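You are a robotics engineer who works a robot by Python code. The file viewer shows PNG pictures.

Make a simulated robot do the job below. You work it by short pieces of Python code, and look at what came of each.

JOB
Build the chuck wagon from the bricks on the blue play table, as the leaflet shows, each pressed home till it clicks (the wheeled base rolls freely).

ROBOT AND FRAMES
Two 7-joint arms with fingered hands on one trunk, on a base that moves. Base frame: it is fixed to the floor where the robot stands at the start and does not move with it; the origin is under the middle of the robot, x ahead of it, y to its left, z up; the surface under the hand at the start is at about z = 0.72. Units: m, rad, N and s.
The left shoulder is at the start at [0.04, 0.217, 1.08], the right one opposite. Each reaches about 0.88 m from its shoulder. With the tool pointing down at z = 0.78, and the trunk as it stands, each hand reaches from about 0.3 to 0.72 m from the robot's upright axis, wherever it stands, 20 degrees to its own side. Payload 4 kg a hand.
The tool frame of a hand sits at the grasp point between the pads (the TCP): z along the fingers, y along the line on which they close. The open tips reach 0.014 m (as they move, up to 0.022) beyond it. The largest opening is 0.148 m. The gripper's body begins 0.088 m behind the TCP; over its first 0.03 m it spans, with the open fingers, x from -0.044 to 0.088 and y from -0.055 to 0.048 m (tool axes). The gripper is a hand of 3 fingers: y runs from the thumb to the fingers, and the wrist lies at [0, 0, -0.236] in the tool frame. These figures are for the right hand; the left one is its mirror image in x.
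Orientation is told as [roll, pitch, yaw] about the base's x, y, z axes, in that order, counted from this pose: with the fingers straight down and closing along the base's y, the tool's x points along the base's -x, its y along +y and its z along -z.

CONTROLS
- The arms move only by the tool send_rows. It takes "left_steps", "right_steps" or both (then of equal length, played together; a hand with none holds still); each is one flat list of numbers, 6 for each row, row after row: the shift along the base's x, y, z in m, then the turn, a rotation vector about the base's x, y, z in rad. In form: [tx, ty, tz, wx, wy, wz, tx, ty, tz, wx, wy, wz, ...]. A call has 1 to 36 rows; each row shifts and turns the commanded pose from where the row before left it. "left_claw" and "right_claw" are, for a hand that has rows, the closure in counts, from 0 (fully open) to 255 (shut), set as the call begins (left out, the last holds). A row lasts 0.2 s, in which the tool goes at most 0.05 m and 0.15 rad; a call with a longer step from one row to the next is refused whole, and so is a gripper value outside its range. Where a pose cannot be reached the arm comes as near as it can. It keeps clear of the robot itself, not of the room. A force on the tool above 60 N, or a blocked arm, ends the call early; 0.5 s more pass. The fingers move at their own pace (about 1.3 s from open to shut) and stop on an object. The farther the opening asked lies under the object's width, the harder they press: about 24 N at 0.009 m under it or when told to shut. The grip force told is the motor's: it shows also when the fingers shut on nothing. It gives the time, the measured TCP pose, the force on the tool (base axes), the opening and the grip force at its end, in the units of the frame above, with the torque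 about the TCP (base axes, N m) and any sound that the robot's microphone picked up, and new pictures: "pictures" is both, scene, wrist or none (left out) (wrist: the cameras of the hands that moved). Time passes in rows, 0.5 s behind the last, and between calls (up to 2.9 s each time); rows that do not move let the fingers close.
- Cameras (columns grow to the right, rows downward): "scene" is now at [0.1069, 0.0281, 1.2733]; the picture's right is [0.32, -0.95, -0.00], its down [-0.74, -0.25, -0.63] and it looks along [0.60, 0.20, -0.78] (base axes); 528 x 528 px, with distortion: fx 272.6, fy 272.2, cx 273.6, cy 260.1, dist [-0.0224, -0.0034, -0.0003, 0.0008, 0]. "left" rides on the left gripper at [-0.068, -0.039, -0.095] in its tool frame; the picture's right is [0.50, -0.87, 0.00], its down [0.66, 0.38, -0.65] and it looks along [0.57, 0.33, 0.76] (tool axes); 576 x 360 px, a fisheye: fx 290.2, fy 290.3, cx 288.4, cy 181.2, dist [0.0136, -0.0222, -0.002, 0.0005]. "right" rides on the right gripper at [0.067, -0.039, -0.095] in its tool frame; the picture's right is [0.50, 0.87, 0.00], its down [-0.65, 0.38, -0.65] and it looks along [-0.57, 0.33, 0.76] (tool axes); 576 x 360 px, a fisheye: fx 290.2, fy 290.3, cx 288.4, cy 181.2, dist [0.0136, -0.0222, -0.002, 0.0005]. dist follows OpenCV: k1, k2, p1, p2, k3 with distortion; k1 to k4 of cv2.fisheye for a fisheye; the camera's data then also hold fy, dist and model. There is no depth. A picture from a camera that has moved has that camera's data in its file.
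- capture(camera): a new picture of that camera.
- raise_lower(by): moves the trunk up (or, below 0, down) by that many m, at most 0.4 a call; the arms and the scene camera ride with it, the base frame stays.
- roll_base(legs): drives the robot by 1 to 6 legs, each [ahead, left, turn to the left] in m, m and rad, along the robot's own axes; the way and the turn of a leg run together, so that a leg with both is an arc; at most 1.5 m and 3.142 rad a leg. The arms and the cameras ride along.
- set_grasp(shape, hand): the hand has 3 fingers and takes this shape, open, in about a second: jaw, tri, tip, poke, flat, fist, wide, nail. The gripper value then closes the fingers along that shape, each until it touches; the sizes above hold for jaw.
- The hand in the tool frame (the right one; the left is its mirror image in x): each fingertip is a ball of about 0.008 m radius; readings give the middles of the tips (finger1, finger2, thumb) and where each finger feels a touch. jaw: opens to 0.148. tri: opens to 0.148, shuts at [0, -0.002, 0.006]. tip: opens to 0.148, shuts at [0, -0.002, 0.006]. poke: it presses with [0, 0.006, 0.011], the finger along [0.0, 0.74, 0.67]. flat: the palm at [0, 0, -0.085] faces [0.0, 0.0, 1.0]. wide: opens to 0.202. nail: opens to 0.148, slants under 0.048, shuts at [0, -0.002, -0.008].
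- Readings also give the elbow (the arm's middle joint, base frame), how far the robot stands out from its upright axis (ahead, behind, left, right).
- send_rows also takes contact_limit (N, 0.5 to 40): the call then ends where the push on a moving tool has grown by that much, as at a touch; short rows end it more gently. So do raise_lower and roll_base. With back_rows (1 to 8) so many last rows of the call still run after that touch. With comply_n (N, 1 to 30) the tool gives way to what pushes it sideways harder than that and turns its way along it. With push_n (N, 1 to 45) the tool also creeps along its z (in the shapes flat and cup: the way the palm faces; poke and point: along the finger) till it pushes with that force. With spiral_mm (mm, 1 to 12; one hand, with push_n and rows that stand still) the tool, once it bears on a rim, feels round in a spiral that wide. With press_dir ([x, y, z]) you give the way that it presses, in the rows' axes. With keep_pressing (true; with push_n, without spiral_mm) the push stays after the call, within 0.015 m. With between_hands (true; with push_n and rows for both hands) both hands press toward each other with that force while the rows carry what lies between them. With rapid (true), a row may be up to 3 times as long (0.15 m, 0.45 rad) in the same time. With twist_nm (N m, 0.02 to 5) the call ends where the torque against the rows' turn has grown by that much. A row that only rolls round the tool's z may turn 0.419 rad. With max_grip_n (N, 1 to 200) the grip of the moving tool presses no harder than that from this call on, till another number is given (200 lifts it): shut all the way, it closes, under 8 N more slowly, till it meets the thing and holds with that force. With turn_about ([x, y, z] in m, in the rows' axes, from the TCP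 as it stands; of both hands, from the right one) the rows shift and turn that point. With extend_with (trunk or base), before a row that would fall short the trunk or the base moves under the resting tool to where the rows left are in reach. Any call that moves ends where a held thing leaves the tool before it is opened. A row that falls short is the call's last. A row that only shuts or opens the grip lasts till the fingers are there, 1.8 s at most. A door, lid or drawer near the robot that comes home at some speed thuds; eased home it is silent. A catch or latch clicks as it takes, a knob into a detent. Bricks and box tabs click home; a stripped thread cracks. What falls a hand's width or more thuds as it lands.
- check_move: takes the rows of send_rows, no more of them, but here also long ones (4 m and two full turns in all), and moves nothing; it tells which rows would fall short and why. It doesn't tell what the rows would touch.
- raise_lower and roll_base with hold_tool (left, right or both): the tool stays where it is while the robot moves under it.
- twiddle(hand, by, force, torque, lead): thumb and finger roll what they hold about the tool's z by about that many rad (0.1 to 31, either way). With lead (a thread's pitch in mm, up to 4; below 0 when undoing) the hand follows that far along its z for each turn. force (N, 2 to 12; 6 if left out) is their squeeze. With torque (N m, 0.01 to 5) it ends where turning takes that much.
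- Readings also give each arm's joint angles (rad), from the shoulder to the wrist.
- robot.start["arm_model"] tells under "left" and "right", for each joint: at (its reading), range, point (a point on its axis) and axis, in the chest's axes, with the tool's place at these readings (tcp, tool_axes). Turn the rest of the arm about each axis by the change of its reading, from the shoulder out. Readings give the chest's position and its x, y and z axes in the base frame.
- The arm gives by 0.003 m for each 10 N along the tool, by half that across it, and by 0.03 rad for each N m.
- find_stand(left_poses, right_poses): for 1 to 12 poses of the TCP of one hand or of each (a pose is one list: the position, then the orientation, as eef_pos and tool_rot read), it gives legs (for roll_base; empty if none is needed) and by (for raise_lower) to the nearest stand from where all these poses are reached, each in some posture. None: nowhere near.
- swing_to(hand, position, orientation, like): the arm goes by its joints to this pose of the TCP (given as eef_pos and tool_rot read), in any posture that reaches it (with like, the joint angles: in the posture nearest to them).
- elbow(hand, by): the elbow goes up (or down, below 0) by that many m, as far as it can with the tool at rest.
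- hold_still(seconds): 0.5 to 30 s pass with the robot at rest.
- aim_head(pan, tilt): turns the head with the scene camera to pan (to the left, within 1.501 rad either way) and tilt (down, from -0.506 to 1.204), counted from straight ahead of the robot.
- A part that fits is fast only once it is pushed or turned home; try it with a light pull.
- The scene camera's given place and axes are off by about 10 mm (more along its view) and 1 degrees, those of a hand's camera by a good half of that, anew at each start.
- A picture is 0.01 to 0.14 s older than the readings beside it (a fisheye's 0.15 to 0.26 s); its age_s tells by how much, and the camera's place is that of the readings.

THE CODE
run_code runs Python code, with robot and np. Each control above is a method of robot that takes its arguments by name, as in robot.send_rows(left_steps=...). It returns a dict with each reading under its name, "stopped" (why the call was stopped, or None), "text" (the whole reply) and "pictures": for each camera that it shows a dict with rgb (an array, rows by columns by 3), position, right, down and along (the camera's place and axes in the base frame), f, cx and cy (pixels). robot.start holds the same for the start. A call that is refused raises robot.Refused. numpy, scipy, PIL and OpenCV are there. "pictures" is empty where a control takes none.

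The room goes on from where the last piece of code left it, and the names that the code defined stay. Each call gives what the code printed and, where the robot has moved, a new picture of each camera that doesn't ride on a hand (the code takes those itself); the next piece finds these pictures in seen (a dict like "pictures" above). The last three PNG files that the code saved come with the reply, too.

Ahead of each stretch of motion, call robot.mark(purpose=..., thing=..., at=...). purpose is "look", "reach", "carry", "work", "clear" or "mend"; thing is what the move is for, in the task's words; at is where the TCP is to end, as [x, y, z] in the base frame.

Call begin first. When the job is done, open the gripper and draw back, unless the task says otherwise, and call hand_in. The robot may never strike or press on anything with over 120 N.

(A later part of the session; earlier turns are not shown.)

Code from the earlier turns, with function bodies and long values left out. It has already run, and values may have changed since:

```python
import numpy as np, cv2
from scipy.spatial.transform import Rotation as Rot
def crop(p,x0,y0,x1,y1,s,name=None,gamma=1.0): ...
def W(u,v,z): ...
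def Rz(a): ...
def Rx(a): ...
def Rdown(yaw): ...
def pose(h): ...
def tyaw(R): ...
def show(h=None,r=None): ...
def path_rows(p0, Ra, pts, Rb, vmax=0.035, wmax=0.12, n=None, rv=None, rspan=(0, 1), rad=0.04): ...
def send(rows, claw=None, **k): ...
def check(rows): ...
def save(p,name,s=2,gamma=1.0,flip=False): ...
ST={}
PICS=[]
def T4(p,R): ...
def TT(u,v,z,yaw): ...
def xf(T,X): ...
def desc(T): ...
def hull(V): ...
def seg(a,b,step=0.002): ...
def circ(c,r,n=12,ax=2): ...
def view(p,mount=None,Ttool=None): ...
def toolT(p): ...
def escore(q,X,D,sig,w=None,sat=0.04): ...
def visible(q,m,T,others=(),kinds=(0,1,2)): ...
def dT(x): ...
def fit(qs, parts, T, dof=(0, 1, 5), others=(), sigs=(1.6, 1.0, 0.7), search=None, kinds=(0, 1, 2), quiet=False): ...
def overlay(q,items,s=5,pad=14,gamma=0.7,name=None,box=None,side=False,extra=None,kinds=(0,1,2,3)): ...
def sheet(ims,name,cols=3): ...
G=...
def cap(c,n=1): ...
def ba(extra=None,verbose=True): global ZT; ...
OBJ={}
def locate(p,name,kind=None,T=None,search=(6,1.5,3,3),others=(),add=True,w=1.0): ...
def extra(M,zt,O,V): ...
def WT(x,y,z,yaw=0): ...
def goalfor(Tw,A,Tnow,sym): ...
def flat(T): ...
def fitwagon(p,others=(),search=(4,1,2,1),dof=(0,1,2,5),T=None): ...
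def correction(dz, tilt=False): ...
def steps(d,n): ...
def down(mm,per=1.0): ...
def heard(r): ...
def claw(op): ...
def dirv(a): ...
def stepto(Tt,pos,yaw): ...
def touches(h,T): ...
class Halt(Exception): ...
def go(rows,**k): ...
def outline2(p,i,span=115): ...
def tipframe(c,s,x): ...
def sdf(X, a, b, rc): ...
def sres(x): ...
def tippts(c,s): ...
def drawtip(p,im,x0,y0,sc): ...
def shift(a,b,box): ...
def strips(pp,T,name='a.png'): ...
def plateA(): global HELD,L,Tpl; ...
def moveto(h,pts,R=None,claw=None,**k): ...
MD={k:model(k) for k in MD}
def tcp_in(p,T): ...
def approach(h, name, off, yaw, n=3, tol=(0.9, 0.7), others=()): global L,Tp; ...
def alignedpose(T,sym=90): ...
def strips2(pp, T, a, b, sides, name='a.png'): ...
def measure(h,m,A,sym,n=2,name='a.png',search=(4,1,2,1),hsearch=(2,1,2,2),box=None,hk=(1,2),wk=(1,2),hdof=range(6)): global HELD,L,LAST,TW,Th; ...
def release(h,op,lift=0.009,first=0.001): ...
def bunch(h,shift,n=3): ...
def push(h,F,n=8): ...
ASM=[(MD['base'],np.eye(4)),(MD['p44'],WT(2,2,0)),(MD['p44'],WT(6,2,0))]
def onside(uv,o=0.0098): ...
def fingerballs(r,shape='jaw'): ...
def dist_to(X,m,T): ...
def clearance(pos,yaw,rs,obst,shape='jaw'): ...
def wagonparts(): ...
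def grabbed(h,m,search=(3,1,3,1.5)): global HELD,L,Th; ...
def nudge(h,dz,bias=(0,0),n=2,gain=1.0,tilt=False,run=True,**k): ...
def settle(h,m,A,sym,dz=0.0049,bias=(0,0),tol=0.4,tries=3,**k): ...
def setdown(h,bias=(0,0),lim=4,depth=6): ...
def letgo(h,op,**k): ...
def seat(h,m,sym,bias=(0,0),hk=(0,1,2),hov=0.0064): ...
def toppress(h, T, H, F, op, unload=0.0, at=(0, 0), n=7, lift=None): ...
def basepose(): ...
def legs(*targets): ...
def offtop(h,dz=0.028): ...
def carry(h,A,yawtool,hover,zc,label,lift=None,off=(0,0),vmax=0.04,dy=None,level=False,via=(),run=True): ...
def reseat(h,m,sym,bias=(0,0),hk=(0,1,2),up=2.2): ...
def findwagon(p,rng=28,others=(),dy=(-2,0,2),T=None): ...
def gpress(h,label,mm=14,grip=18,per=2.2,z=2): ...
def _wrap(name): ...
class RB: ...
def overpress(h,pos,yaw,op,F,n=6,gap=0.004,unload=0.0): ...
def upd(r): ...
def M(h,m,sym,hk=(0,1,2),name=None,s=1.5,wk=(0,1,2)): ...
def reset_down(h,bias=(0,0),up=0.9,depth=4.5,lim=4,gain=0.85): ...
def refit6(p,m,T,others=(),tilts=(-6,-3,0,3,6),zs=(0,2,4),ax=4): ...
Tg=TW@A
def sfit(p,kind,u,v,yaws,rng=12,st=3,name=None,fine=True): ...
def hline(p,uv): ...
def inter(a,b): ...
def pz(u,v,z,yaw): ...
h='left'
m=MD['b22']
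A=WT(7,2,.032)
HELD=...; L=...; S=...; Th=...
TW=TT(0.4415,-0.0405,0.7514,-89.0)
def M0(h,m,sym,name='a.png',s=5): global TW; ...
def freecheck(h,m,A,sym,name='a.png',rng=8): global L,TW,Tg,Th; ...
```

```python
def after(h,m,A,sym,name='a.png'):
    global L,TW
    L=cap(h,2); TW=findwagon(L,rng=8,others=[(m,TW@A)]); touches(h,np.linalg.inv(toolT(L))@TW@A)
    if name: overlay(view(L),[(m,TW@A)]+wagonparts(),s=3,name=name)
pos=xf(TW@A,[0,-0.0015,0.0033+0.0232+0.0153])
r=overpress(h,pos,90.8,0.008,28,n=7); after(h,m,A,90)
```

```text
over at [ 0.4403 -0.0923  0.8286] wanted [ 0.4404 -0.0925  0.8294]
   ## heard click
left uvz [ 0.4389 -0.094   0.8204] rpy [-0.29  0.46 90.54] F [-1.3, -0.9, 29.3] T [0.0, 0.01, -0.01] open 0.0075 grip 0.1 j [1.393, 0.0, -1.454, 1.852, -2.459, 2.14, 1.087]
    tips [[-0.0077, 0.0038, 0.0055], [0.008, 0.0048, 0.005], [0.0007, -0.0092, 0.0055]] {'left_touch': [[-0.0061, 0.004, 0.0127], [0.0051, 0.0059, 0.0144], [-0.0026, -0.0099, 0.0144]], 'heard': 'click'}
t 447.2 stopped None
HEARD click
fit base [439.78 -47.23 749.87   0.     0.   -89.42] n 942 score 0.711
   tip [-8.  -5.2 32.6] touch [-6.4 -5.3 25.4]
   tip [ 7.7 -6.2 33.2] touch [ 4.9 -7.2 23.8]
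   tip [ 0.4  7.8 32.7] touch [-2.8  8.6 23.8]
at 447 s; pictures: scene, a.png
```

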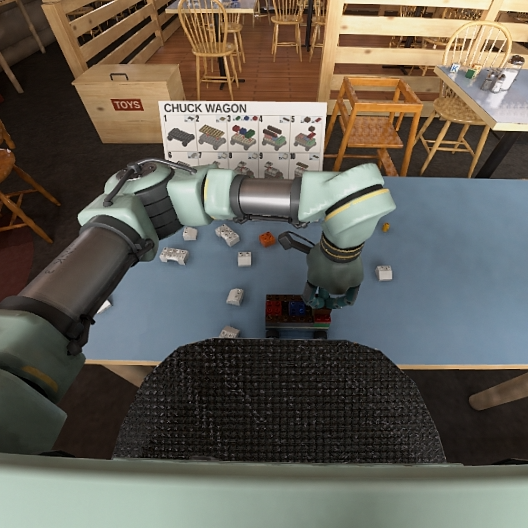

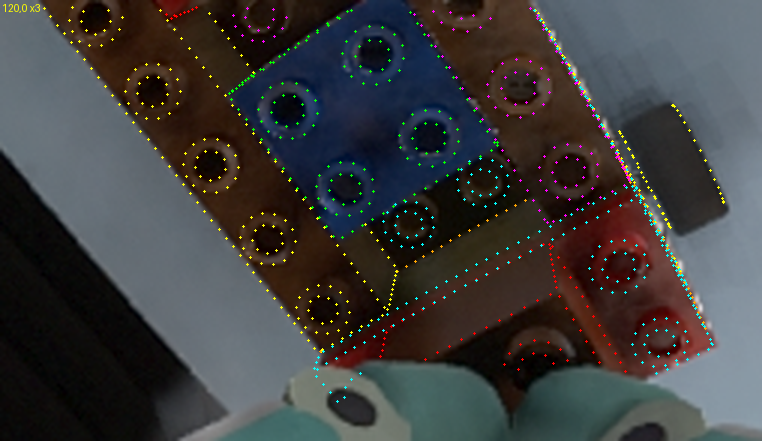

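```python
ASM.append((m,A))
def chain(h,way,vmax=0.05):
    # way: list of (points, yaw unwrapped); rows from the present pose
    p,R=pose(h); y=tyaw(R); out=[]
    for pts,yy in way:
        out.append(path_rows(p,R,pts,Rdown(yy),vmax=vmax,wmax=0.3,rv=np.array([0,0,np.radians(yy-y)]))); p=pts[-1]; R=Rdown(yy); y=yy
    v=np.vstack(out)
    while len(v)>36:
        if len(v)%2: v=np.r_[v,np.zeros((1,6))]
        v=v[0::2]+v[1::2]
    r=robot.check_move(**{h+'_steps':[float(x) for x in v.ravel()]}); print(len(v),r['text'].split('\n')[0][:330])
p0,_=pose('left')
for g,s in ((260,180),(20,-60),(140,60)):
    print(g,s); chain('left',[([p0+[0,0,0.03],W(0.586,0.264,0.82),W(0.586,0.264,0.742)],g),([W(0.586,0.264,0.83),W(0.44,-0.042,0.84),W(0.44,-0.042,0.795)],s)])
print(robot.start['arm_model']['left'])
```

```text
260 180
23 every row is in reach
20 -60
23 every row is in reach
140 60
23 every row is in reach
{'at': [1.97519, 0.80006, -1.47271, 2.01551, -1.94691, 2.24048, -1.09607], 'range': [[-1.15192, 2.96706], [-0.40143, 2.56563], [-2.56563, 2.56563], [0.03491, 2.51327], [-2.86234, 2.86234], [-2.86234, 2.86234], [-3.00197, 3.00197]], 'point': [[0.0353, 0.1461, 0.001], [0.0353, 0.2162, 0.001], [0.1054, 0.2948, 0.0314], [0.2873, 0.4574, 0.1135], [0.3376, 0.3848, 0.1452], [0.3908, 0.2082, 0.1863], [0.3912, 0.2082, 0.1313]], 'axis': [[0.0, -1.0, -0.0003], [-0.3974, -0.0003, 0.9176], [-0.6393, -0.7173, -0.2771], [0.46, -0.0679, -0.8853], [-0.2813, 0.9346, -0.2178], [0.3914, 0.7703, 0.5034], [-0.0086, 0.0001, 1.0]], 'slides': [False, False, False, False, False, False, False], 'tcp': [0.3928, 0.2082, -0.0493], 'tool_axes': [[-1.0, -0.0001, -0.0086], [-0.0001, 1.0, -0.0001], [0.0086, -0.0001, -1.0]]}
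at 447 s; pictures: scene
```

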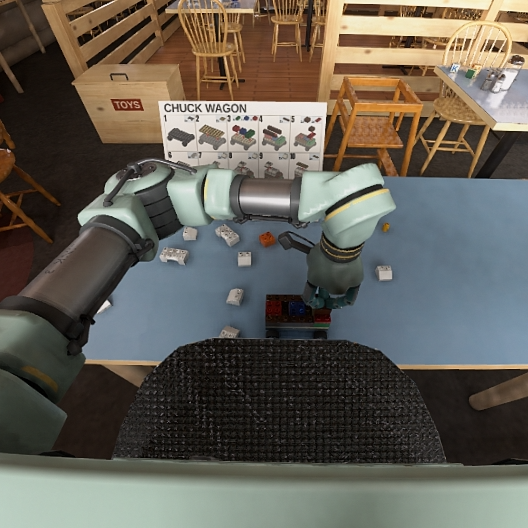

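```python
h='left'; m=MD['arch']; Tp=OBJ['archM'][1]; tgt=xf(Tp,[0,0.0213,0.0225])
ORANGE=(MD['b22'],TT(0.668,0.024,ZT,30))
print(clearance(tgt,225.4,52,[OBJ[k] for k in ('archM','archL','s1','s2')]+[ORANGE]))
def liftoff(h,F,extra=8,op=None):
    r=send({h:down(-(0.47*F+extra),9)},claw=None if op is None else {h:claw(op)})
    tt=ST.get(h+'_touch') or []
    if any(t is not None for t in tt) or abs(ST[h+'_wrist_force'][2])>2.5: show(h,r); raise Halt('not clear')
    return r
def reach(h,pts,yaw,turn=None,op=None,vmax=0.04,rspan=(0.05,0.95),pre=None,rad=0.05,extra=None,**k):
    p0,R0_=pose(h); y0=tyaw(R0_); t=(yaw-y0+180)%360-180
    if turn is not None: t+=360*round((turn-t)/360)
    rows=path_rows(p0,R0_,pts,Rdown(yaw),vmax=vmax,wmax=0.138,rad=rad,rv=np.array([0,0,np.radians(t)]),rspan=rspan)
    tl=Rot.from_matrix(Rdown(yaw)@(Rz(t)@R0_).T).as_rotvec(); left=np.radians(t)-np.cumsum(rows[:,5]); w=np.linalg.norm(rows[:,:3],axis=1); w/=w.sum()
    for i in range(len(rows)): rows[i,3:]=(Rot.from_rotvec(Rz(-np.degrees(left[i]))@tl*w[i])*Rot.from_rotvec(rows[i,3:])).as_rotvec()
    rows={h:rows if pre is None else np.r_[pre,rows]}
    if extra: rows.update(extra)
    print('turn',round(t),'rows',len(rows[h]))
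    if not check(rows): raise Halt('reach')
    r=go(rows,claw=None if op is None else {h:claw(op)},**k); show(h,r); return r
robot.mark(purpose='clear',thing='brown 2x2 brick',at=(pose(h)[0]+[0,0,0.012]).tolist())
liftoff(h,29.3)
robot.mark(purpose='reach',thing='white arch',at=tgt.tolist())
p0,_=pose(h); reach(h,[p0+[0,0,0.022],tgt+[0,0,0.10],tgt+[0,0,0.042]],225.4,turn=135,op=0.088,max_grip_n=200)
L=cap(h,2); Tp=locate(L,'archM',search=(8,1.5,3,1.5),add=False); overlay(view(L),[(m,Tp)],s=None,name='a.png',side=True); save(L,'b.png',2,flip=True)
```

```text
['255:5.2(0)', '15:5.2(0)', '135:31.2(5)']
turn 135 rows 21
{'left': 'every row is in reach'}
left uvz [0.6648 0.146  0.7864] rpy [   0.23   -0.23 -134.46] F [0.2, 0.1, -0.1] T [-0.01, 0.04, 0.0] open 0.0883 grip 0.0 j [1.309, 0.405, -1.25, 1.293, -2.574, 2.1, 2.47]
    tips [[-0.0448, 0.026, 0.0063], [0.0448, 0.0254, 0.0065], [-0.0004, -0.0522, 0.0059]] {}
t 453.4 stopped None
186 archM [683.12 134.22 719.28   0.     0.    45.5 ]
at 453 s; pictures: scene, a.png, b.png
```

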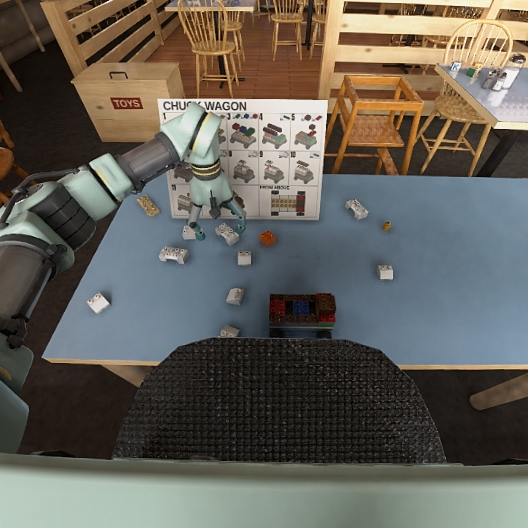

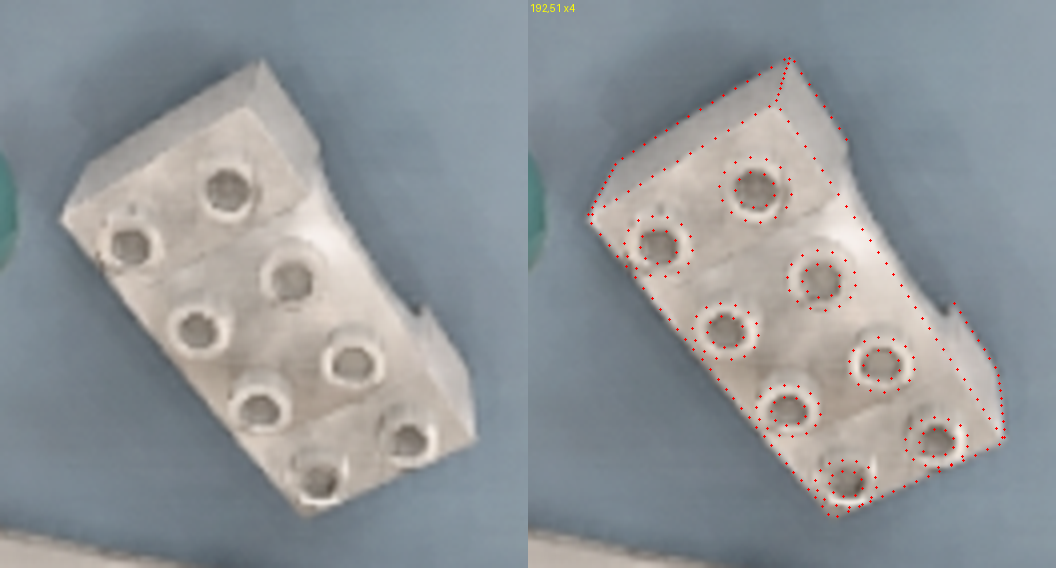

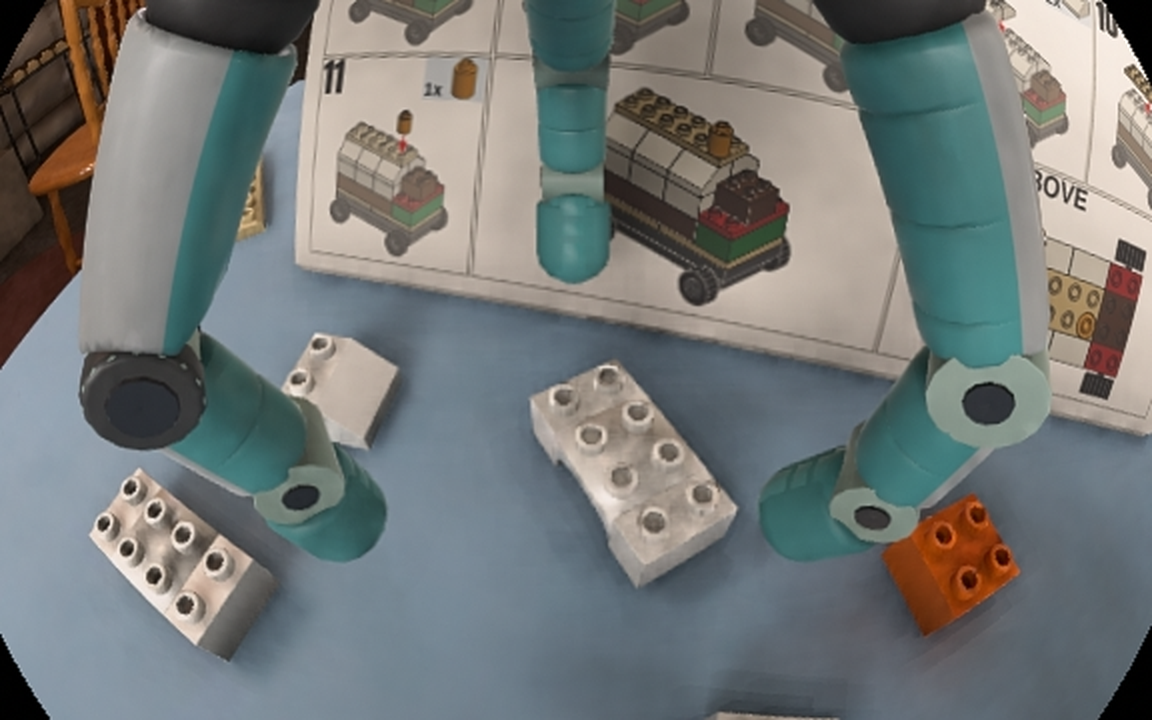

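```python
PA=L
t=locate(L,'archL',search=(6,1.5,3,1.5),add=False); OBJ['archL']=(m,t)
t=locate(L,'orange','b22',TT(0.668,0.024,ZT,30),search=(10,2,30,5),add=False); OBJ['orange']=(MD['b22'],t)
approach(h,'archM',(0,21.3,22.8),225.5,n=4,tol=(1.5,1.6))
r=go({h:np.zeros((1,6))},claw={h:claw(0.058)},max_grip_n=200); show(h,r)
grabbed(h,m); overlay(view(L),[(m,Th)],s=None,name='a.png',side=True,pad=30)
def scenewagon(ref=(10.3,-5.1)):
    global S
    S=cap('scene',3); d=desc(TW); t=fit(S,ASM,TT(d[0]*1e-3+ref[0]*1e-3,d[1]*1e-3+ref[1]*1e-3,0.751,d[5]-1),search=None,sigs=(1.0,),quiet=True)
    best=max([t@dT([x,0,0,0,0,0]) for x in np.arange(-24,24.1,2)],key=lambda T:sum(escore(S,xf(T@B,mm['X'][ok]),mm['D'][ok]@(T@B)[:3,:3].T,1.0) for (mm,B),ok in zip(ASM,OK_)) ) if (OK_:=[visible(S,mm,t@B,[(m2,t@B2) for m2,B2 in ASM if B2 is not B],(0,1,2,3)) for mm,B in ASM]) else t
    e=desc(fit(S,ASM,best,sigs=(1.0,0.8),kinds=(0,1,2,3))); return TT(d[0]*1e-3,(e[1]-ref[1])*1e-3,0.7513,d[5])
t=scenewagon(); print(desc(t))
```

```text
186 archL [605.8  259.35 718.9    0.     0.    81.72] 
186 orange [671.49  24.85 717.78   0.     0.    32.3 ] 
fit arch [682.6  133.69 717.03   0.     0.    45.56] n 323 score 0.849
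  err [-0.73 -0.26  1.92]
fit arch [683.15 134.46 718.36   0.     0.    45.57] n 318 score 0.851
  err [-0.1  -0.72 -0.88]
left uvz [0.6672 0.1491 0.7405] rpy [  -0.34    0.   -134.58] F [0.2, 0.2, 0.4] T [0.01, 0.02, 0.03] open 0.0883 grip 0.1 j [1.243, 0.387, -1.271, 1.234, -2.573, 1.993, 2.487]
    tips [[-0.0448, 0.026, 0.0063], [0.0448, 0.0254, 0.0065], [-0.0004, -0.0522, 0.0059]] {}
t 455.3 stopped None
left uvz [0.6663 0.1488 0.7414] rpy [  -0.23    0.   -134.58] F [-0.7, 0.2, 1.1] T [0.0, -0.05, -0.02] open 0.0625 grip 0.0 j [1.244, 0.389, -1.271, 1.234, -2.571, 1.993, 2.485]
    tips [[-0.0383, 0.0226, 0.0073], [0.037, 0.0224, 0.0066], [-0.0002, -0.0369, 0.0049]] {'left_touch': [[-0.0319, 0.0212, 0.0072], [0.0317, 0.0215, 0.0068], None]}
t 457.0 stopped None
fit arch [681.97 135.41 719.44  -0.85  -0.02  45.3 ] n 295 score 0.813
held [ 0.396  19.4496 21.4783]
   tip [-38.7  -3.5  14.1] touch [-32.3  -2.1  14.3]
   tip [36.6 -3.1 14.8] touch [31.3 -2.2 14.6]
   tip [-0.7 56.  17.6] touch None
fit base [451.25 -59.07 751.     0.     0.   -90.37] n 1867 score 0.588
[439.78 -53.97 751.3    0.     0.   -89.42]
at 457 s; pictures: scene, a.png
```

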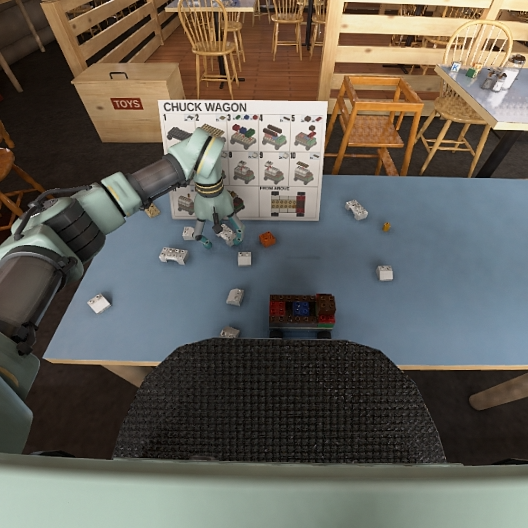

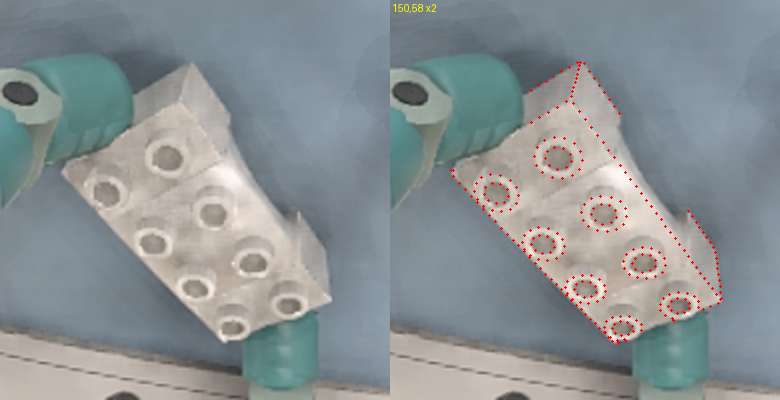

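```python
TW=t; A=WT(5,2,.0256,90); SYM=180
carry(h,A,180,0.011,0.80,'white arch',off=(-5,0))
M0(h,m,180,s=6)
```

```text
tool yaw -134.5513483573595 -> -179.27134835735953 12 rows; tilt [0. 0. 0.]
{'left': 'every row is in reach'}
left uvz [ 0.4382 -0.0471  0.807 ] rpy [  -0.11    0.17 -179.27] F [-0.1, 0.1, -0.5] T [-0.01, 0.0, -0.01] open 0.0614 grip 0.1 j [1.33, 0.119, -1.421, 1.979, -2.541, 2.22, 2.606]
    tips [[-0.0363, 0.0186, 0.0064], [0.0367, 0.019, 0.0057], [-0.0002, -0.0369, 0.0049]] {'left_touch': [[-0.0327, 0.019, 0.0063], [0.0323, 0.0197, 0.0056], None]}
t 460.1 stopped None
fit arch [439.71 -64.15 786.68   2.14   0.09   0.19] n 295 score 0.892
fit base [441.57 -53.75 750.49   0.     0.   -89.07] n 952 score 0.703
OFF mm [-5.63 -2.03 10.58] deg [-0.08  2.14 -0.74] | all edges [-5.64 -2.07 10.63] | held [ 0.36 16.77 20.29]
   tip [-36.7  -1.7  13.8] touch [-33.1  -2.   13.9]
   tip [36.3 -1.4 14.8] touch [31.9 -2.1 14.9]
   tip [-1.1 54.2 13.5] touch None
at 460 s; pictures: scene, a.png
```

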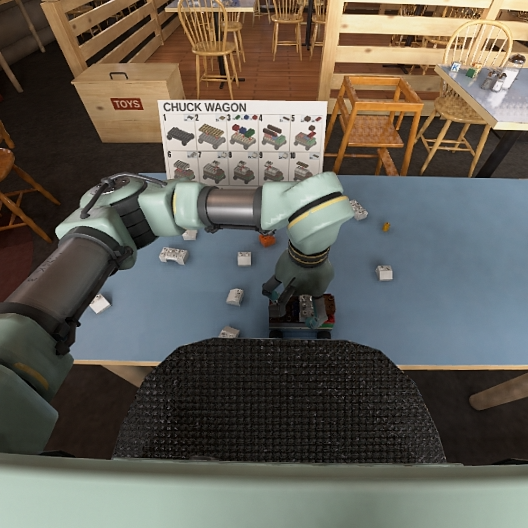

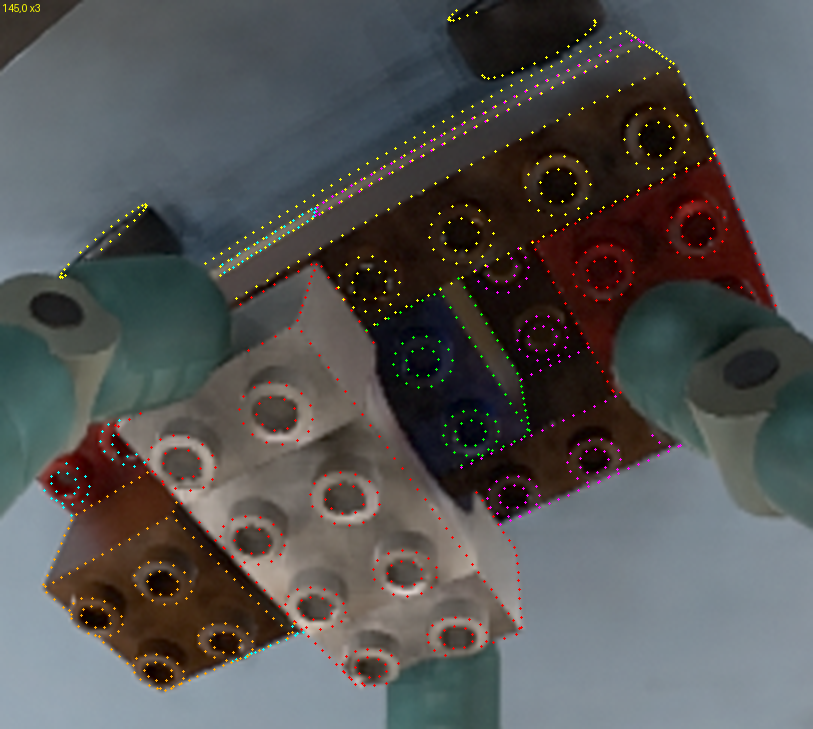

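```python
nudge(h,0.0068,bias=(-0.3,0),tilt=True,n=3); M(h,m,180); touches(h,HELD)
```

```text
fit arch [442.32 -69.03 783.2   -0.33   0.26   1.03] n 295 score 0.884
fit base [442.26 -53.67 751.08   0.     0.   -89.01] n 942 score 0.700
OFF mm [-0.64 -0.2   6.52] deg [-0.26 -0.33  0.05] | all edges [-0.67 -0.21  6.52] | held [ 0.32 17.03 20.45]
   tip [-36.7  -1.5  14. ] touch [-32.4  -1.8  14.4]
   tip [35.6 -1.2 14.5] touch [32.  -0.8 14.3]
   tip [-1.2 54.4 13.7] touch None
at 461 s; pictures: scene
```

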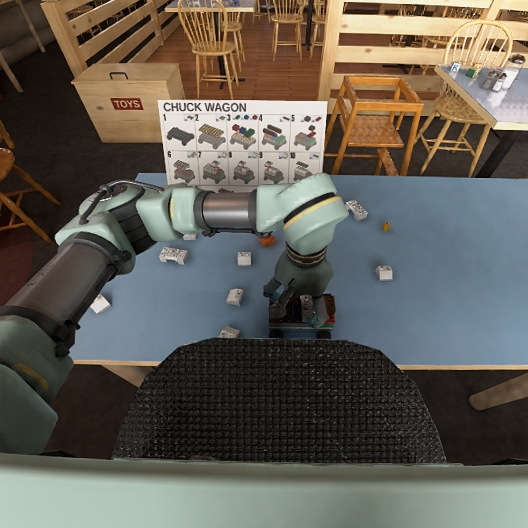

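```python
setdown(h,bias=(0.25,0),depth=6.5); M(h,m,180); touches(h,HELD)
```

```text
STOPPED stopped in row 10 (left hand): the force on the tool changed by as much as was asked; the commanded pose now lies on the row's line, as far along as the tool got
left uvz [ 0.4418 -0.0492  0.8005] rpy [   2.29   -0.06 -178.35] F [-0.2, 0.3, 1.1] T [-0.01, -0.02, -0.04] open 0.062 grip 0.1 j [1.293, 0.136, -1.403, 1.984, -2.557, 2.185, 2.62]
    tips [[-0.0359, 0.0207, 0.006], [0.0364, 0.0208, 0.006], [-0.0002, -0.0369, 0.0049]] {'left_touch': [[-0.0322, 0.02, 0.0052], [0.0317, 0.0201, 0.0063], None]}
t 463.9 stopped stopped in row 10 (left hand): the force on the tool changed by as much as was asked; the commanded pose now lies on the row's line, as far along as the tool got
fit arch [442.87 -70.73 780.5   -0.2    0.15   1.06] n 294 score 0.851
fit base [442.62 -54.65 751.57   0.     0.   -88.88] n 949 score 0.687
OFF mm [ 0.08 -0.07  3.33] deg [-0.15 -0.2  -0.06] | all edges [ 0.05 -0.12  3.37] | held [ 0.25 18.74 20.47]
   tip [-36.2  -1.8  14.5] touch [-32.5  -1.   15.3]
   tip [36.1 -1.2 14.6] touch [31.4 -0.5 14.3]
   tip [-1.  56.2 13.5] touch None
at 464 s; pictures: scene
```

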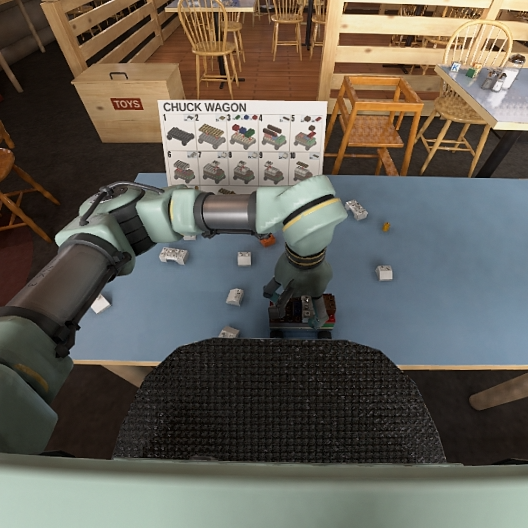

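```python
r=gpress(h,'white arch',mm=17,grip=200,per=2.5); M(h,m,180,name='a.png',s=3); touches(h,HELD)
```

```text
## heard click
left uvz [ 0.4405 -0.0532  0.7939] rpy [   3.04    0.29 -178.64] F [-1.7, -0.6, 26.2] T [-0.25, -0.06, -0.05] open 0.0634 grip 0.1 j [1.279, 0.136, -1.408, 1.977, -2.567, 2.166, 2.615]
    tips [[-0.0358, 0.0224, 0.0061], [0.0354, 0.0218, 0.0063], [-0.0002, -0.0369, 0.0049]] {'left_touch': [[-0.0319, 0.0223, 0.0064], [0.0315, 0.0213, 0.0069], [0.0001, -0.037, 0.0123]], 'heard': 'click'}
t 465.8 stopped None
HEARD click
fit arch [441.87 -74.36 776.01  -0.32   0.01   1.15] n 293 score 0.834
fit base [441.71 -58.49 750.13   0.     0.   -88.81] n 949 score 0.696
OFF mm [-0.13 -0.17  0.29] deg [-0.01 -0.32 -0.04] | all edges [-0.15 -0.2   0.31] | held [ 0.24 19.86 18.41]
   tip [-36.1  -2.1  12.2] touch [-32.2  -2.   12. ]
   tip [35.1 -1.3 12.4] touch [31.2 -0.8 11.7]
   tip [-0.6 57.3 10.9] touch [-0.3 57.1  3.5]
at 466 s; pictures: scene, a.png
```

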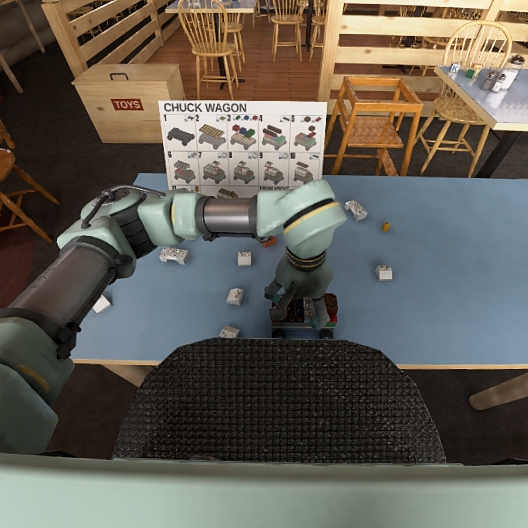

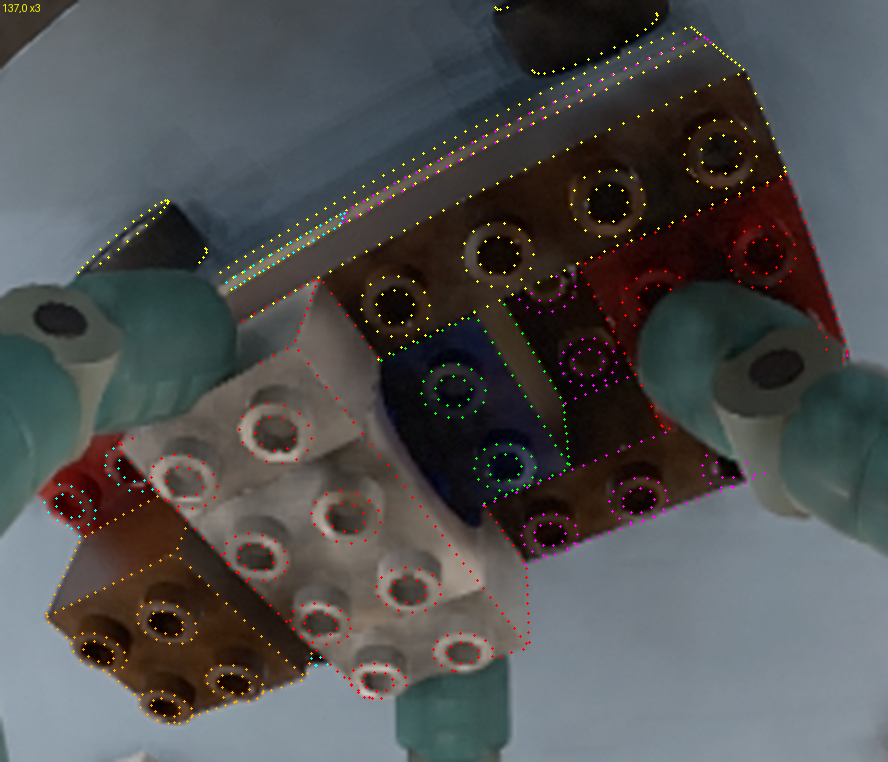

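```python
ASM.append((m,A))
robot.mark(purpose='clear',thing='white arch',at=(pose(h)[0]+[0,0,0.04]).tolist())
r=go({h:down(-13,5)}); show(h,r)
try: letgo(h,0.092); free=True
except Halt as e: print(e); free=False
L=cap(h,2); TW=findwagon(L,rng=20); touches(h,np.linalg.inv(toolT(L))@TW@A)
if free:
    Tp=OBJ['archL'][1]; tgt=xf(Tp,[0,0.0213,0.0232])
    print(clearance(tgt,261.7,54,[OBJ[k] for k in ('archL','s1','s2')]))
    robot.mark(purpose='reach',thing='white arch',at=tgt.tolist())
    p0,_=pose(h); reach(h,[p0+[0,0,0.05],tgt+[0,0,0.09],tgt+[0,0,0.042]],261.7,rspan=(0.1,0.97),rad=0.03)
    L=cap(h,2); Tp=locate(L,'archL',search=(6,1.5,3,1.5),add=False); overlay(view(L),[(m,Tp)],s=None,name='a.png',side=True)
```

```text
left uvz [ 0.4402 -0.0505  0.7966] rpy [   2.06   -0.11 -178.81] F [-1.7, -0.3, 3.0] T [-0.08, 0.0, -0.09] open 0.062 grip 0.1 j [1.29, 0.134, -1.412, 1.977, -2.559, 2.178, 2.615]
    tips [[-0.0358, 0.0224, 0.0061], [0.0354, 0.0218, 0.0063], [-0.0002, -0.0369, 0.0049]] {'left_touch': [[-0.0328, 0.0222, 0.0068], [0.0317, 0.0219, 0.0061], [0.0023, -0.0401, 0.0148]]}
t 467.1 stopped None
   ## heard pop
left uvz [ 0.442  -0.0518  0.7956] rpy [   2.01    0.06 -178.35] F [0.1, -0.4, -0.7] T [0.03, -0.01, 0.02] open 0.0916 grip 0.1 j [1.288, 0.133, -1.414, 1.974, -2.562, 2.178, 2.618]
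    tips [[-0.0468, 0.0273, 0.0064], [0.0458, 0.0269, 0.0056], [-0.0002, -0.0535, 0.0065]] {'heard': 'pop'}
t 470.1 stopped None
fit base [443.66 -63.88 751.11   0.     0.   -87.66] n 1408 score 0.709
['291:7.0(0)', '51:7.0(0)', '171:51.5(0)']
turn 80 rows 14
{'left': 'every row is in reach'}
left uvz [0.5834 0.2636 0.785 ] rpy [ -0.17  -0.11 -98.65] F [0.2, 0.4, -1.1] T [0.01, -0.02, -0.01] open 0.0922 grip 0.0 j [1.14, 0.763, -1.077, 1.71, -2.656, 2.238, 3.019]
    tips [[-0.0468, 0.0273, 0.0064], [0.0472, 0.0269, 0.0059], [-0.0002, -0.0535, 0.0065]] {}
t 473.6 stopped None
196 archL [604.66 258.88 718.41   0.     0.    81.52]
at 474 s; pictures: scene, a.png
```

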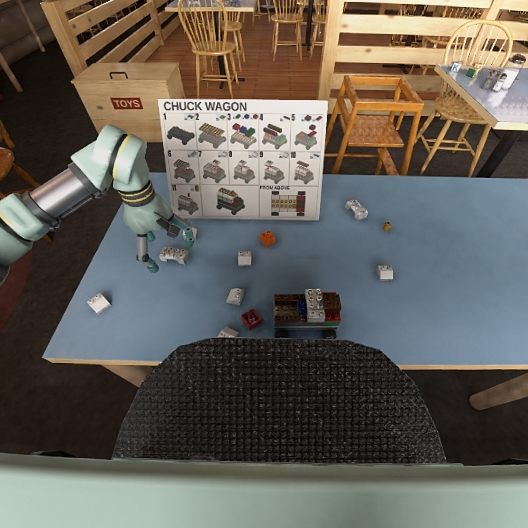

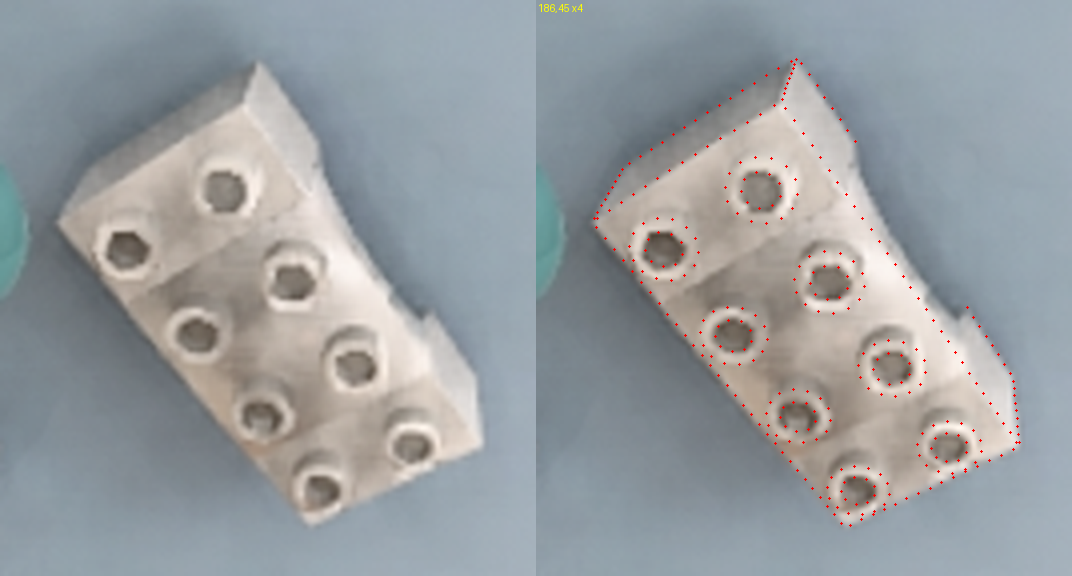

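```python
PAL=L
S=cap('scene',6); crop(S,210,275,350,345,8,gamma=0.6).save('a.png')
save(PICS[195],'b.png',2,flip=True,gamma=0.7)
R_=cap('right',4); save(R_,'c.png',2,flip=True,gamma=0.7)
```

```text
at 474 s; pictures: a.png, b.png, c.png
```

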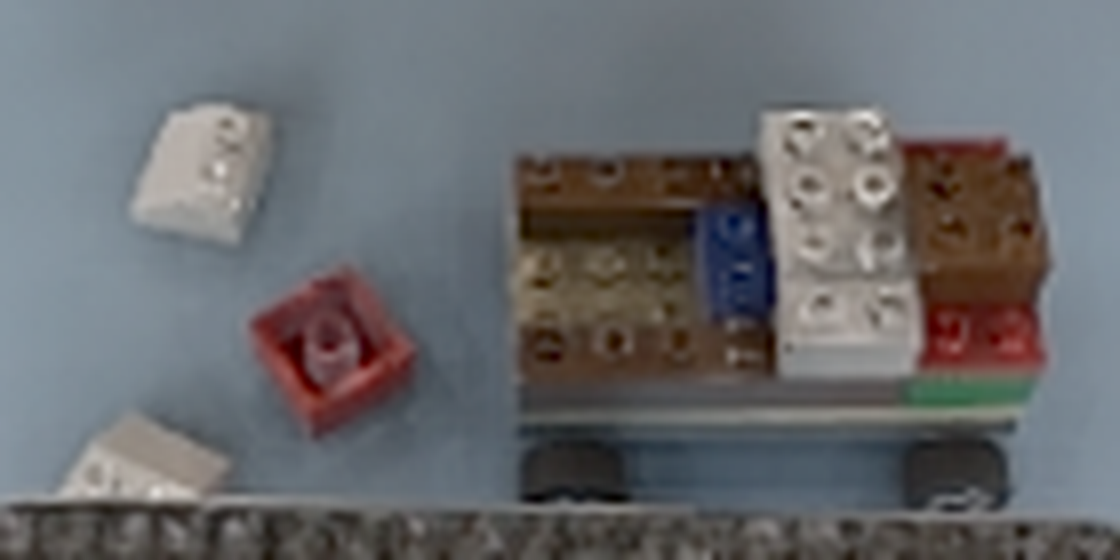

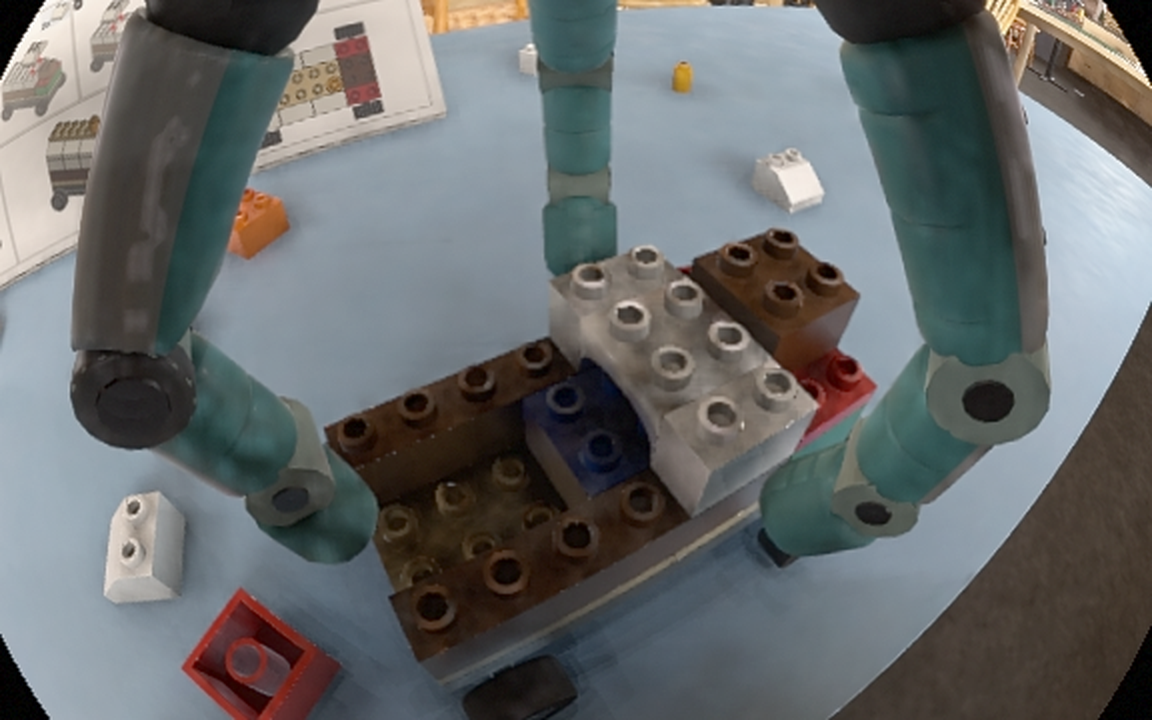

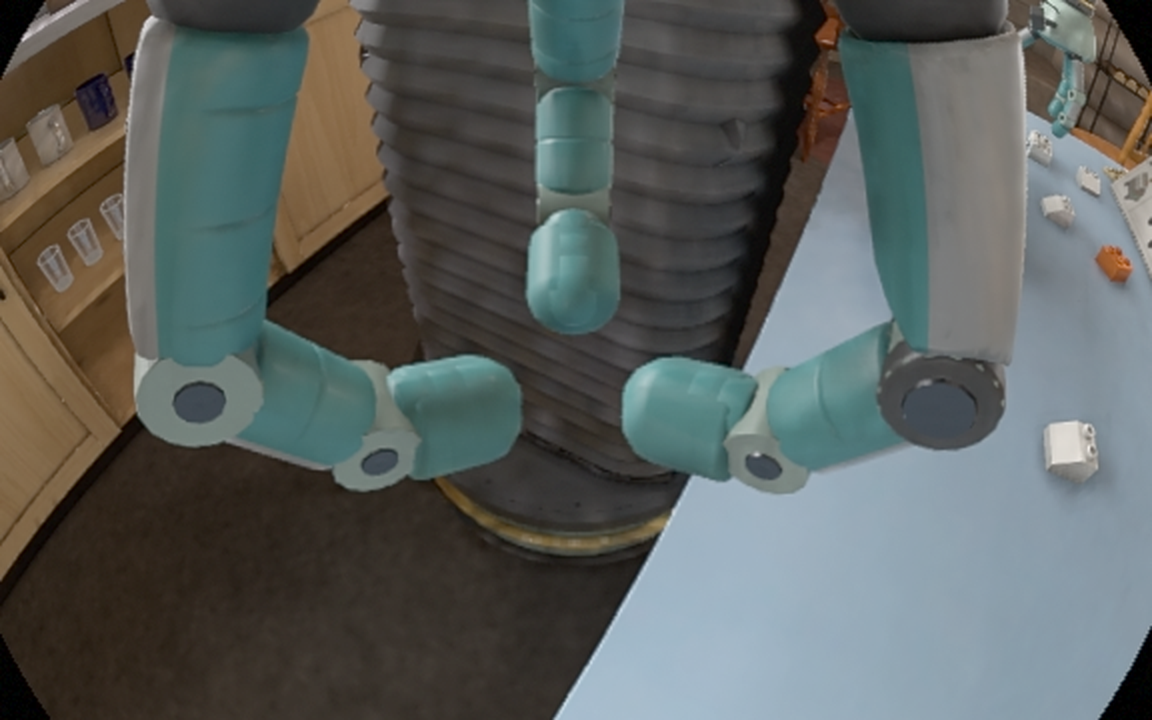

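```python
ASM=[(mm,B) for mm,B in ASM if not np.allclose(B,WT(1,2,.0064))]; print([mm['kind'] for mm,B in ASM])
p=PICS[195]; q=view(p); TW=findwagon(p,rng=4)
FLIP=T4([0,0,0.0232],Rx(180))
b=MD['b22']; e=[seg(a,c) for a,c in (([-.0132,-.0132,0],[.0132,-.0132,0]),([.0132,-.0132,0],[.0132,.0132,0]),([.0132,.0132,0],[-.0132,.0132,0]),([-.0132,.0132,0],[-.0132,-.0132,0]))]+[circ([0,0,0],0.0064,16)]
k=b['K']==0
UP=dict(b,kind='b22',X=xf(FLIP,np.vstack([b['X'][k]]+[x[0] for x in e])),D=np.vstack([b['D'][k]]+[x[1] for x in e])@FLIP[:3,:3].T,S=[hull([[x,y,z] for x in(-.0158,.0158) for y in(-.0158,.0158) for z in(.004,.0232)])],studs=np.zeros((0,3)),H=0.0232)
UP['K']=np.zeros(len(UP['X']),int); MD['up']=UP
t=sfit(p,'up',0.44,0.055,np.arange(0,90,5),rng=18,st=2); t=fit(q,UP,t,dof=(0,1,2,5),sigs=(0.9,0.7)); TU=t
t3=sfit(p,'slope',0.493,0.092,np.arange(40,140,8),rng=16,st=2,name='s3'); OBJ['s3']=(MD['slope'],t3)
ims=[overlay(q,[(UP,t)],s=5,side=True),overlay(q,[(MD['slope'],t3)],s=5,side=True)]
tu=sfit(S,'up',0.45,0.05,np.arange(0,90,5),rng=14,st=2); t3s=sfit(S,'slope',0.50,0.087,[desc(t3)[5]],rng=14,st=2); t4s=sfit(S,'slope',0.41,0.093,np.arange(-60,10,6),rng=14,st=2)
ims.append(overlay(S,[(UP,tu),(MD['slope'],t3s),(MD['slope'],t4s)],s=6,side=True))
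for pid in (171,175,187,189):
    try: sfit(PICS[pid],'slope',0.402,0.098,np.arange(-60,10,6),rng=12,st=2,name='s4')
    except Exception as ex: print(pid,ex)
sheet(ims,'a.png',cols=1)
```

```text
['base', 'p44', 'p44', 'b24', 'b22', 'b16', 'b16', 'p24', 'b22', 'arch']
fit base [443.67 -63.89 751.1    0.     0.   -87.67] n 1369 score 0.753
up 195 left [435.79  47.86 719.7    0.     0.    35.48] score 0.89
fit b22 [437.6   49.47 715.68   0.     0.    35.55] n 157 score 0.921
s3 195 left [492.66  89.05 719.7    0.     0.    77.66] score 0.80
up 197 scene [447.55  43.78 719.7    0.     0.    34.81] score 0.76
slope 197 scene [505.87  85.15 719.7    0.     0.    76.95] score 0.68
slope 197 scene [404.44  88.65 719.7    0.     0.    -0.4 ] score 0.49
s4 171 left [397.64  90.85 719.7    0.     0.   -14.69] score 0.59
175 max() iterable argument is empty
187 max() iterable argument is empty
189 max() iterable argument is empty
at 474 s; pictures: a.png
```

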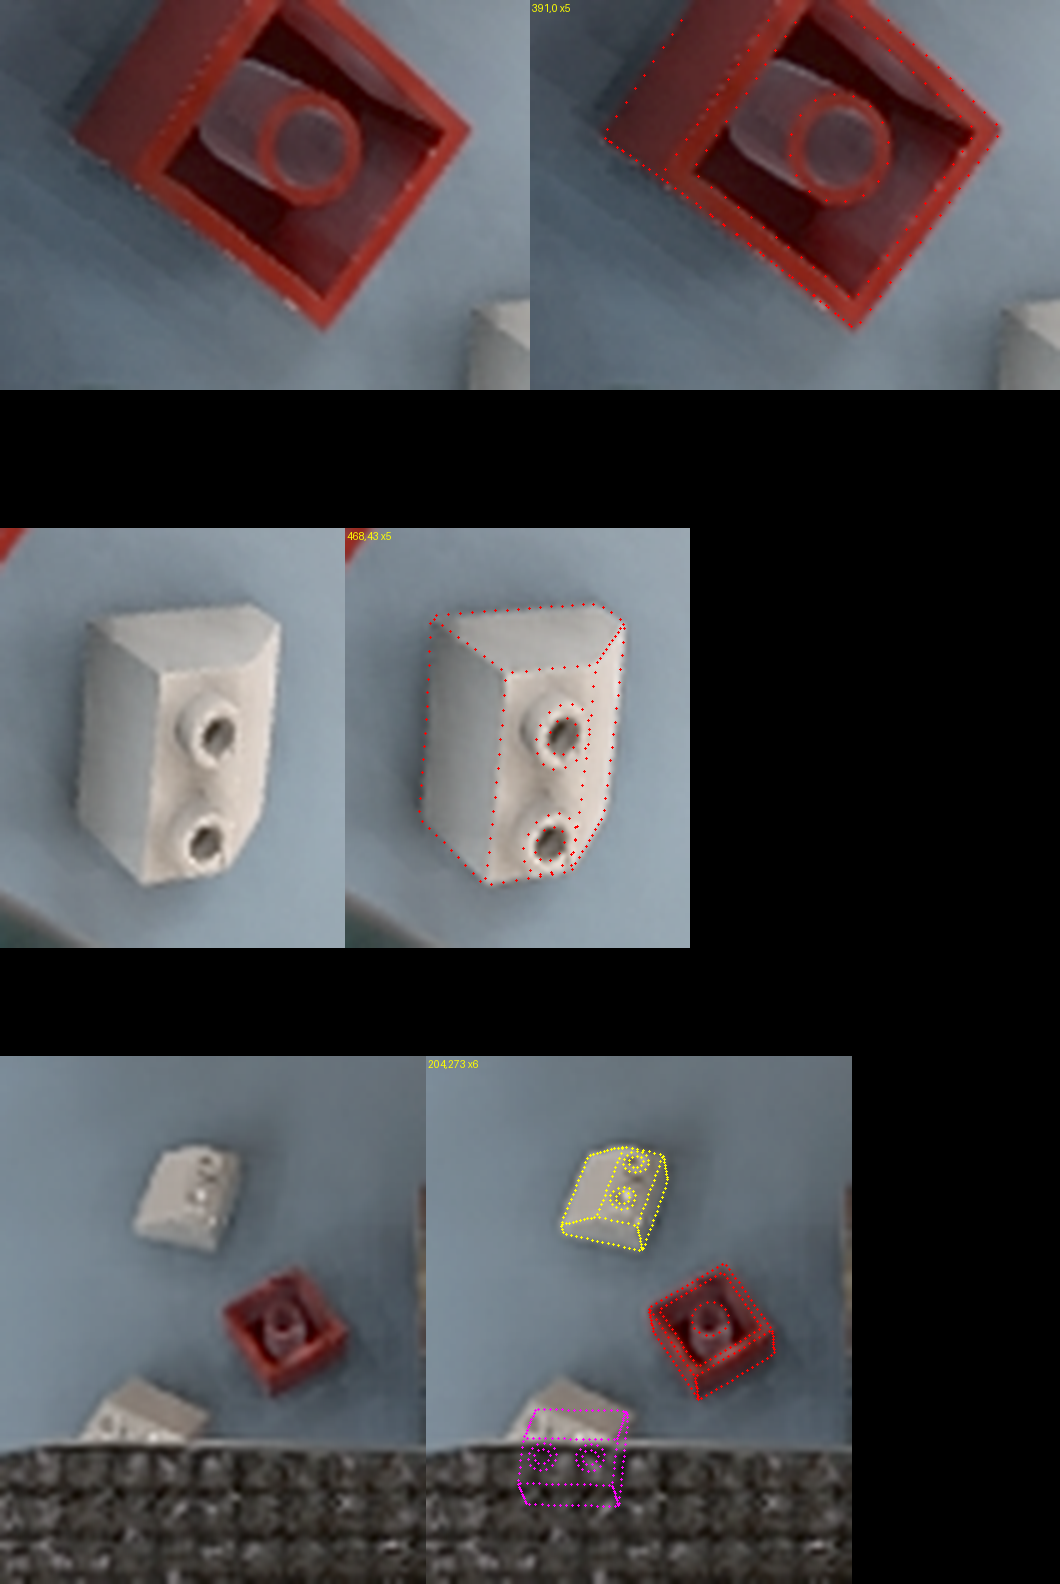

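```python
TU=TT(0.436,0.048,ZT,35.5); OBJ['s4']=(MD['slope'],TT(0.400,0.093,ZT,-28))
def dist_to(X,m,T):
    x=xf(np.linalg.inv(T),X); d=np.full(len(x),1.0)
    if m['kind'] not in('slope','base','round'):
        e=np.abs(x-[0,0,m['H']/2])-[m['a'],m['b'],m['H']/2]; d=np.linalg.norm(np.maximum(e,0),axis=1)+np.minimum(e.max(1),0)
    else:
        for e in m['S']: d=np.minimum(d,(x@e[:,:3].T+e[:,3]).max(1))
    s=m['studs']
    if not len(s): return d
    dr=np.linalg.norm(x[:,None,:2]-s[None,:,:2],axis=2)-G['rs']; dz=np.abs(x[:,2:3]-s[0,2]-G['hs']/2)-G['hs']/2
    return np.minimum(d,(np.hypot(np.maximum(dr,0),np.maximum(dz,0))+np.minimum(np.maximum(dr,dz),0)).min(1))
ob=[OBJ['s3'],OBJ['s4']]+wagonparts()
for shape,z in (('nail',0.019-0.008),('jaw',0.019+0.006)):
    for a in (35.5,125.5,215.5,305.5):
        for off in (12,18):
            pos=TU[:3,3]+dirv(a)*off*1e-3+[0,0,z]
            print(shape,'thumb',a,off,clearance(pos,a+90,31,ob,shape))
```

```text
nail thumb 35.5 12 ['155:1.3(5)', '275:-11.0(6)', '35:-8.7(3)']
nail thumb 35.5 18 ['155:3.0(5)', '275:-11.4(9)', '35:-9.4(2)']
nail thumb 125.5 12 ['245:-5.0(8)', '5:2.1(5)', '125:-4.9(5)']
nail thumb 125.5 18 ['245:-0.3(7)', '5:-0.9(5)', '125:-7.0(4)']
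nail thumb 215.5 12 ['335:4.0(7)', '95:8.9(5)', '215:9.4(3)']
nail thumb 215.5 18 ['335:0.1(8)', '95:7.3(5)', '215:7.8(5)']
nail thumb 305.5 12 ['65:0.5(5)', '185:21.5(0)', '305:-10.7(5)']
nail thumb 305.5 18 ['65:-2.5(4)', '185:17.6(9)', '305:-11.0(3)']
jaw thumb 35.5 12 ['155:8.7(2)', '275:-4.3(8)', '35:-4.9(2)']
jaw thumb 35.5 18 ['155:10.3(2)', '275:-6.0(8)', '35:-8.2(2)']
jaw thumb 125.5 12 ['245:-0.8(8)', '5:5.0(4)', '125:0.8(0)']
jaw thumb 125.5 18 ['245:4.8(8)', '5:2.6(3)', '125:-2.5(0)']
jaw thumb 215.5 12 ['335:6.4(8)', '95:10.8(0)', '215:8.0(4)']
jaw thumb 215.5 18 ['335:2.8(8)', '95:9.2(0)', '215:9.3(3)']
jaw thumb 305.5 12 ['65:3.7(4)', '185:21.5(0)', '305:-12.1(6)']
jaw thumb 305.5 18 ['65:0.6(3)', '185:18.6(8)', '305:-11.6(4)']
at 474 s; pictures: none, as the robot has not moved
```

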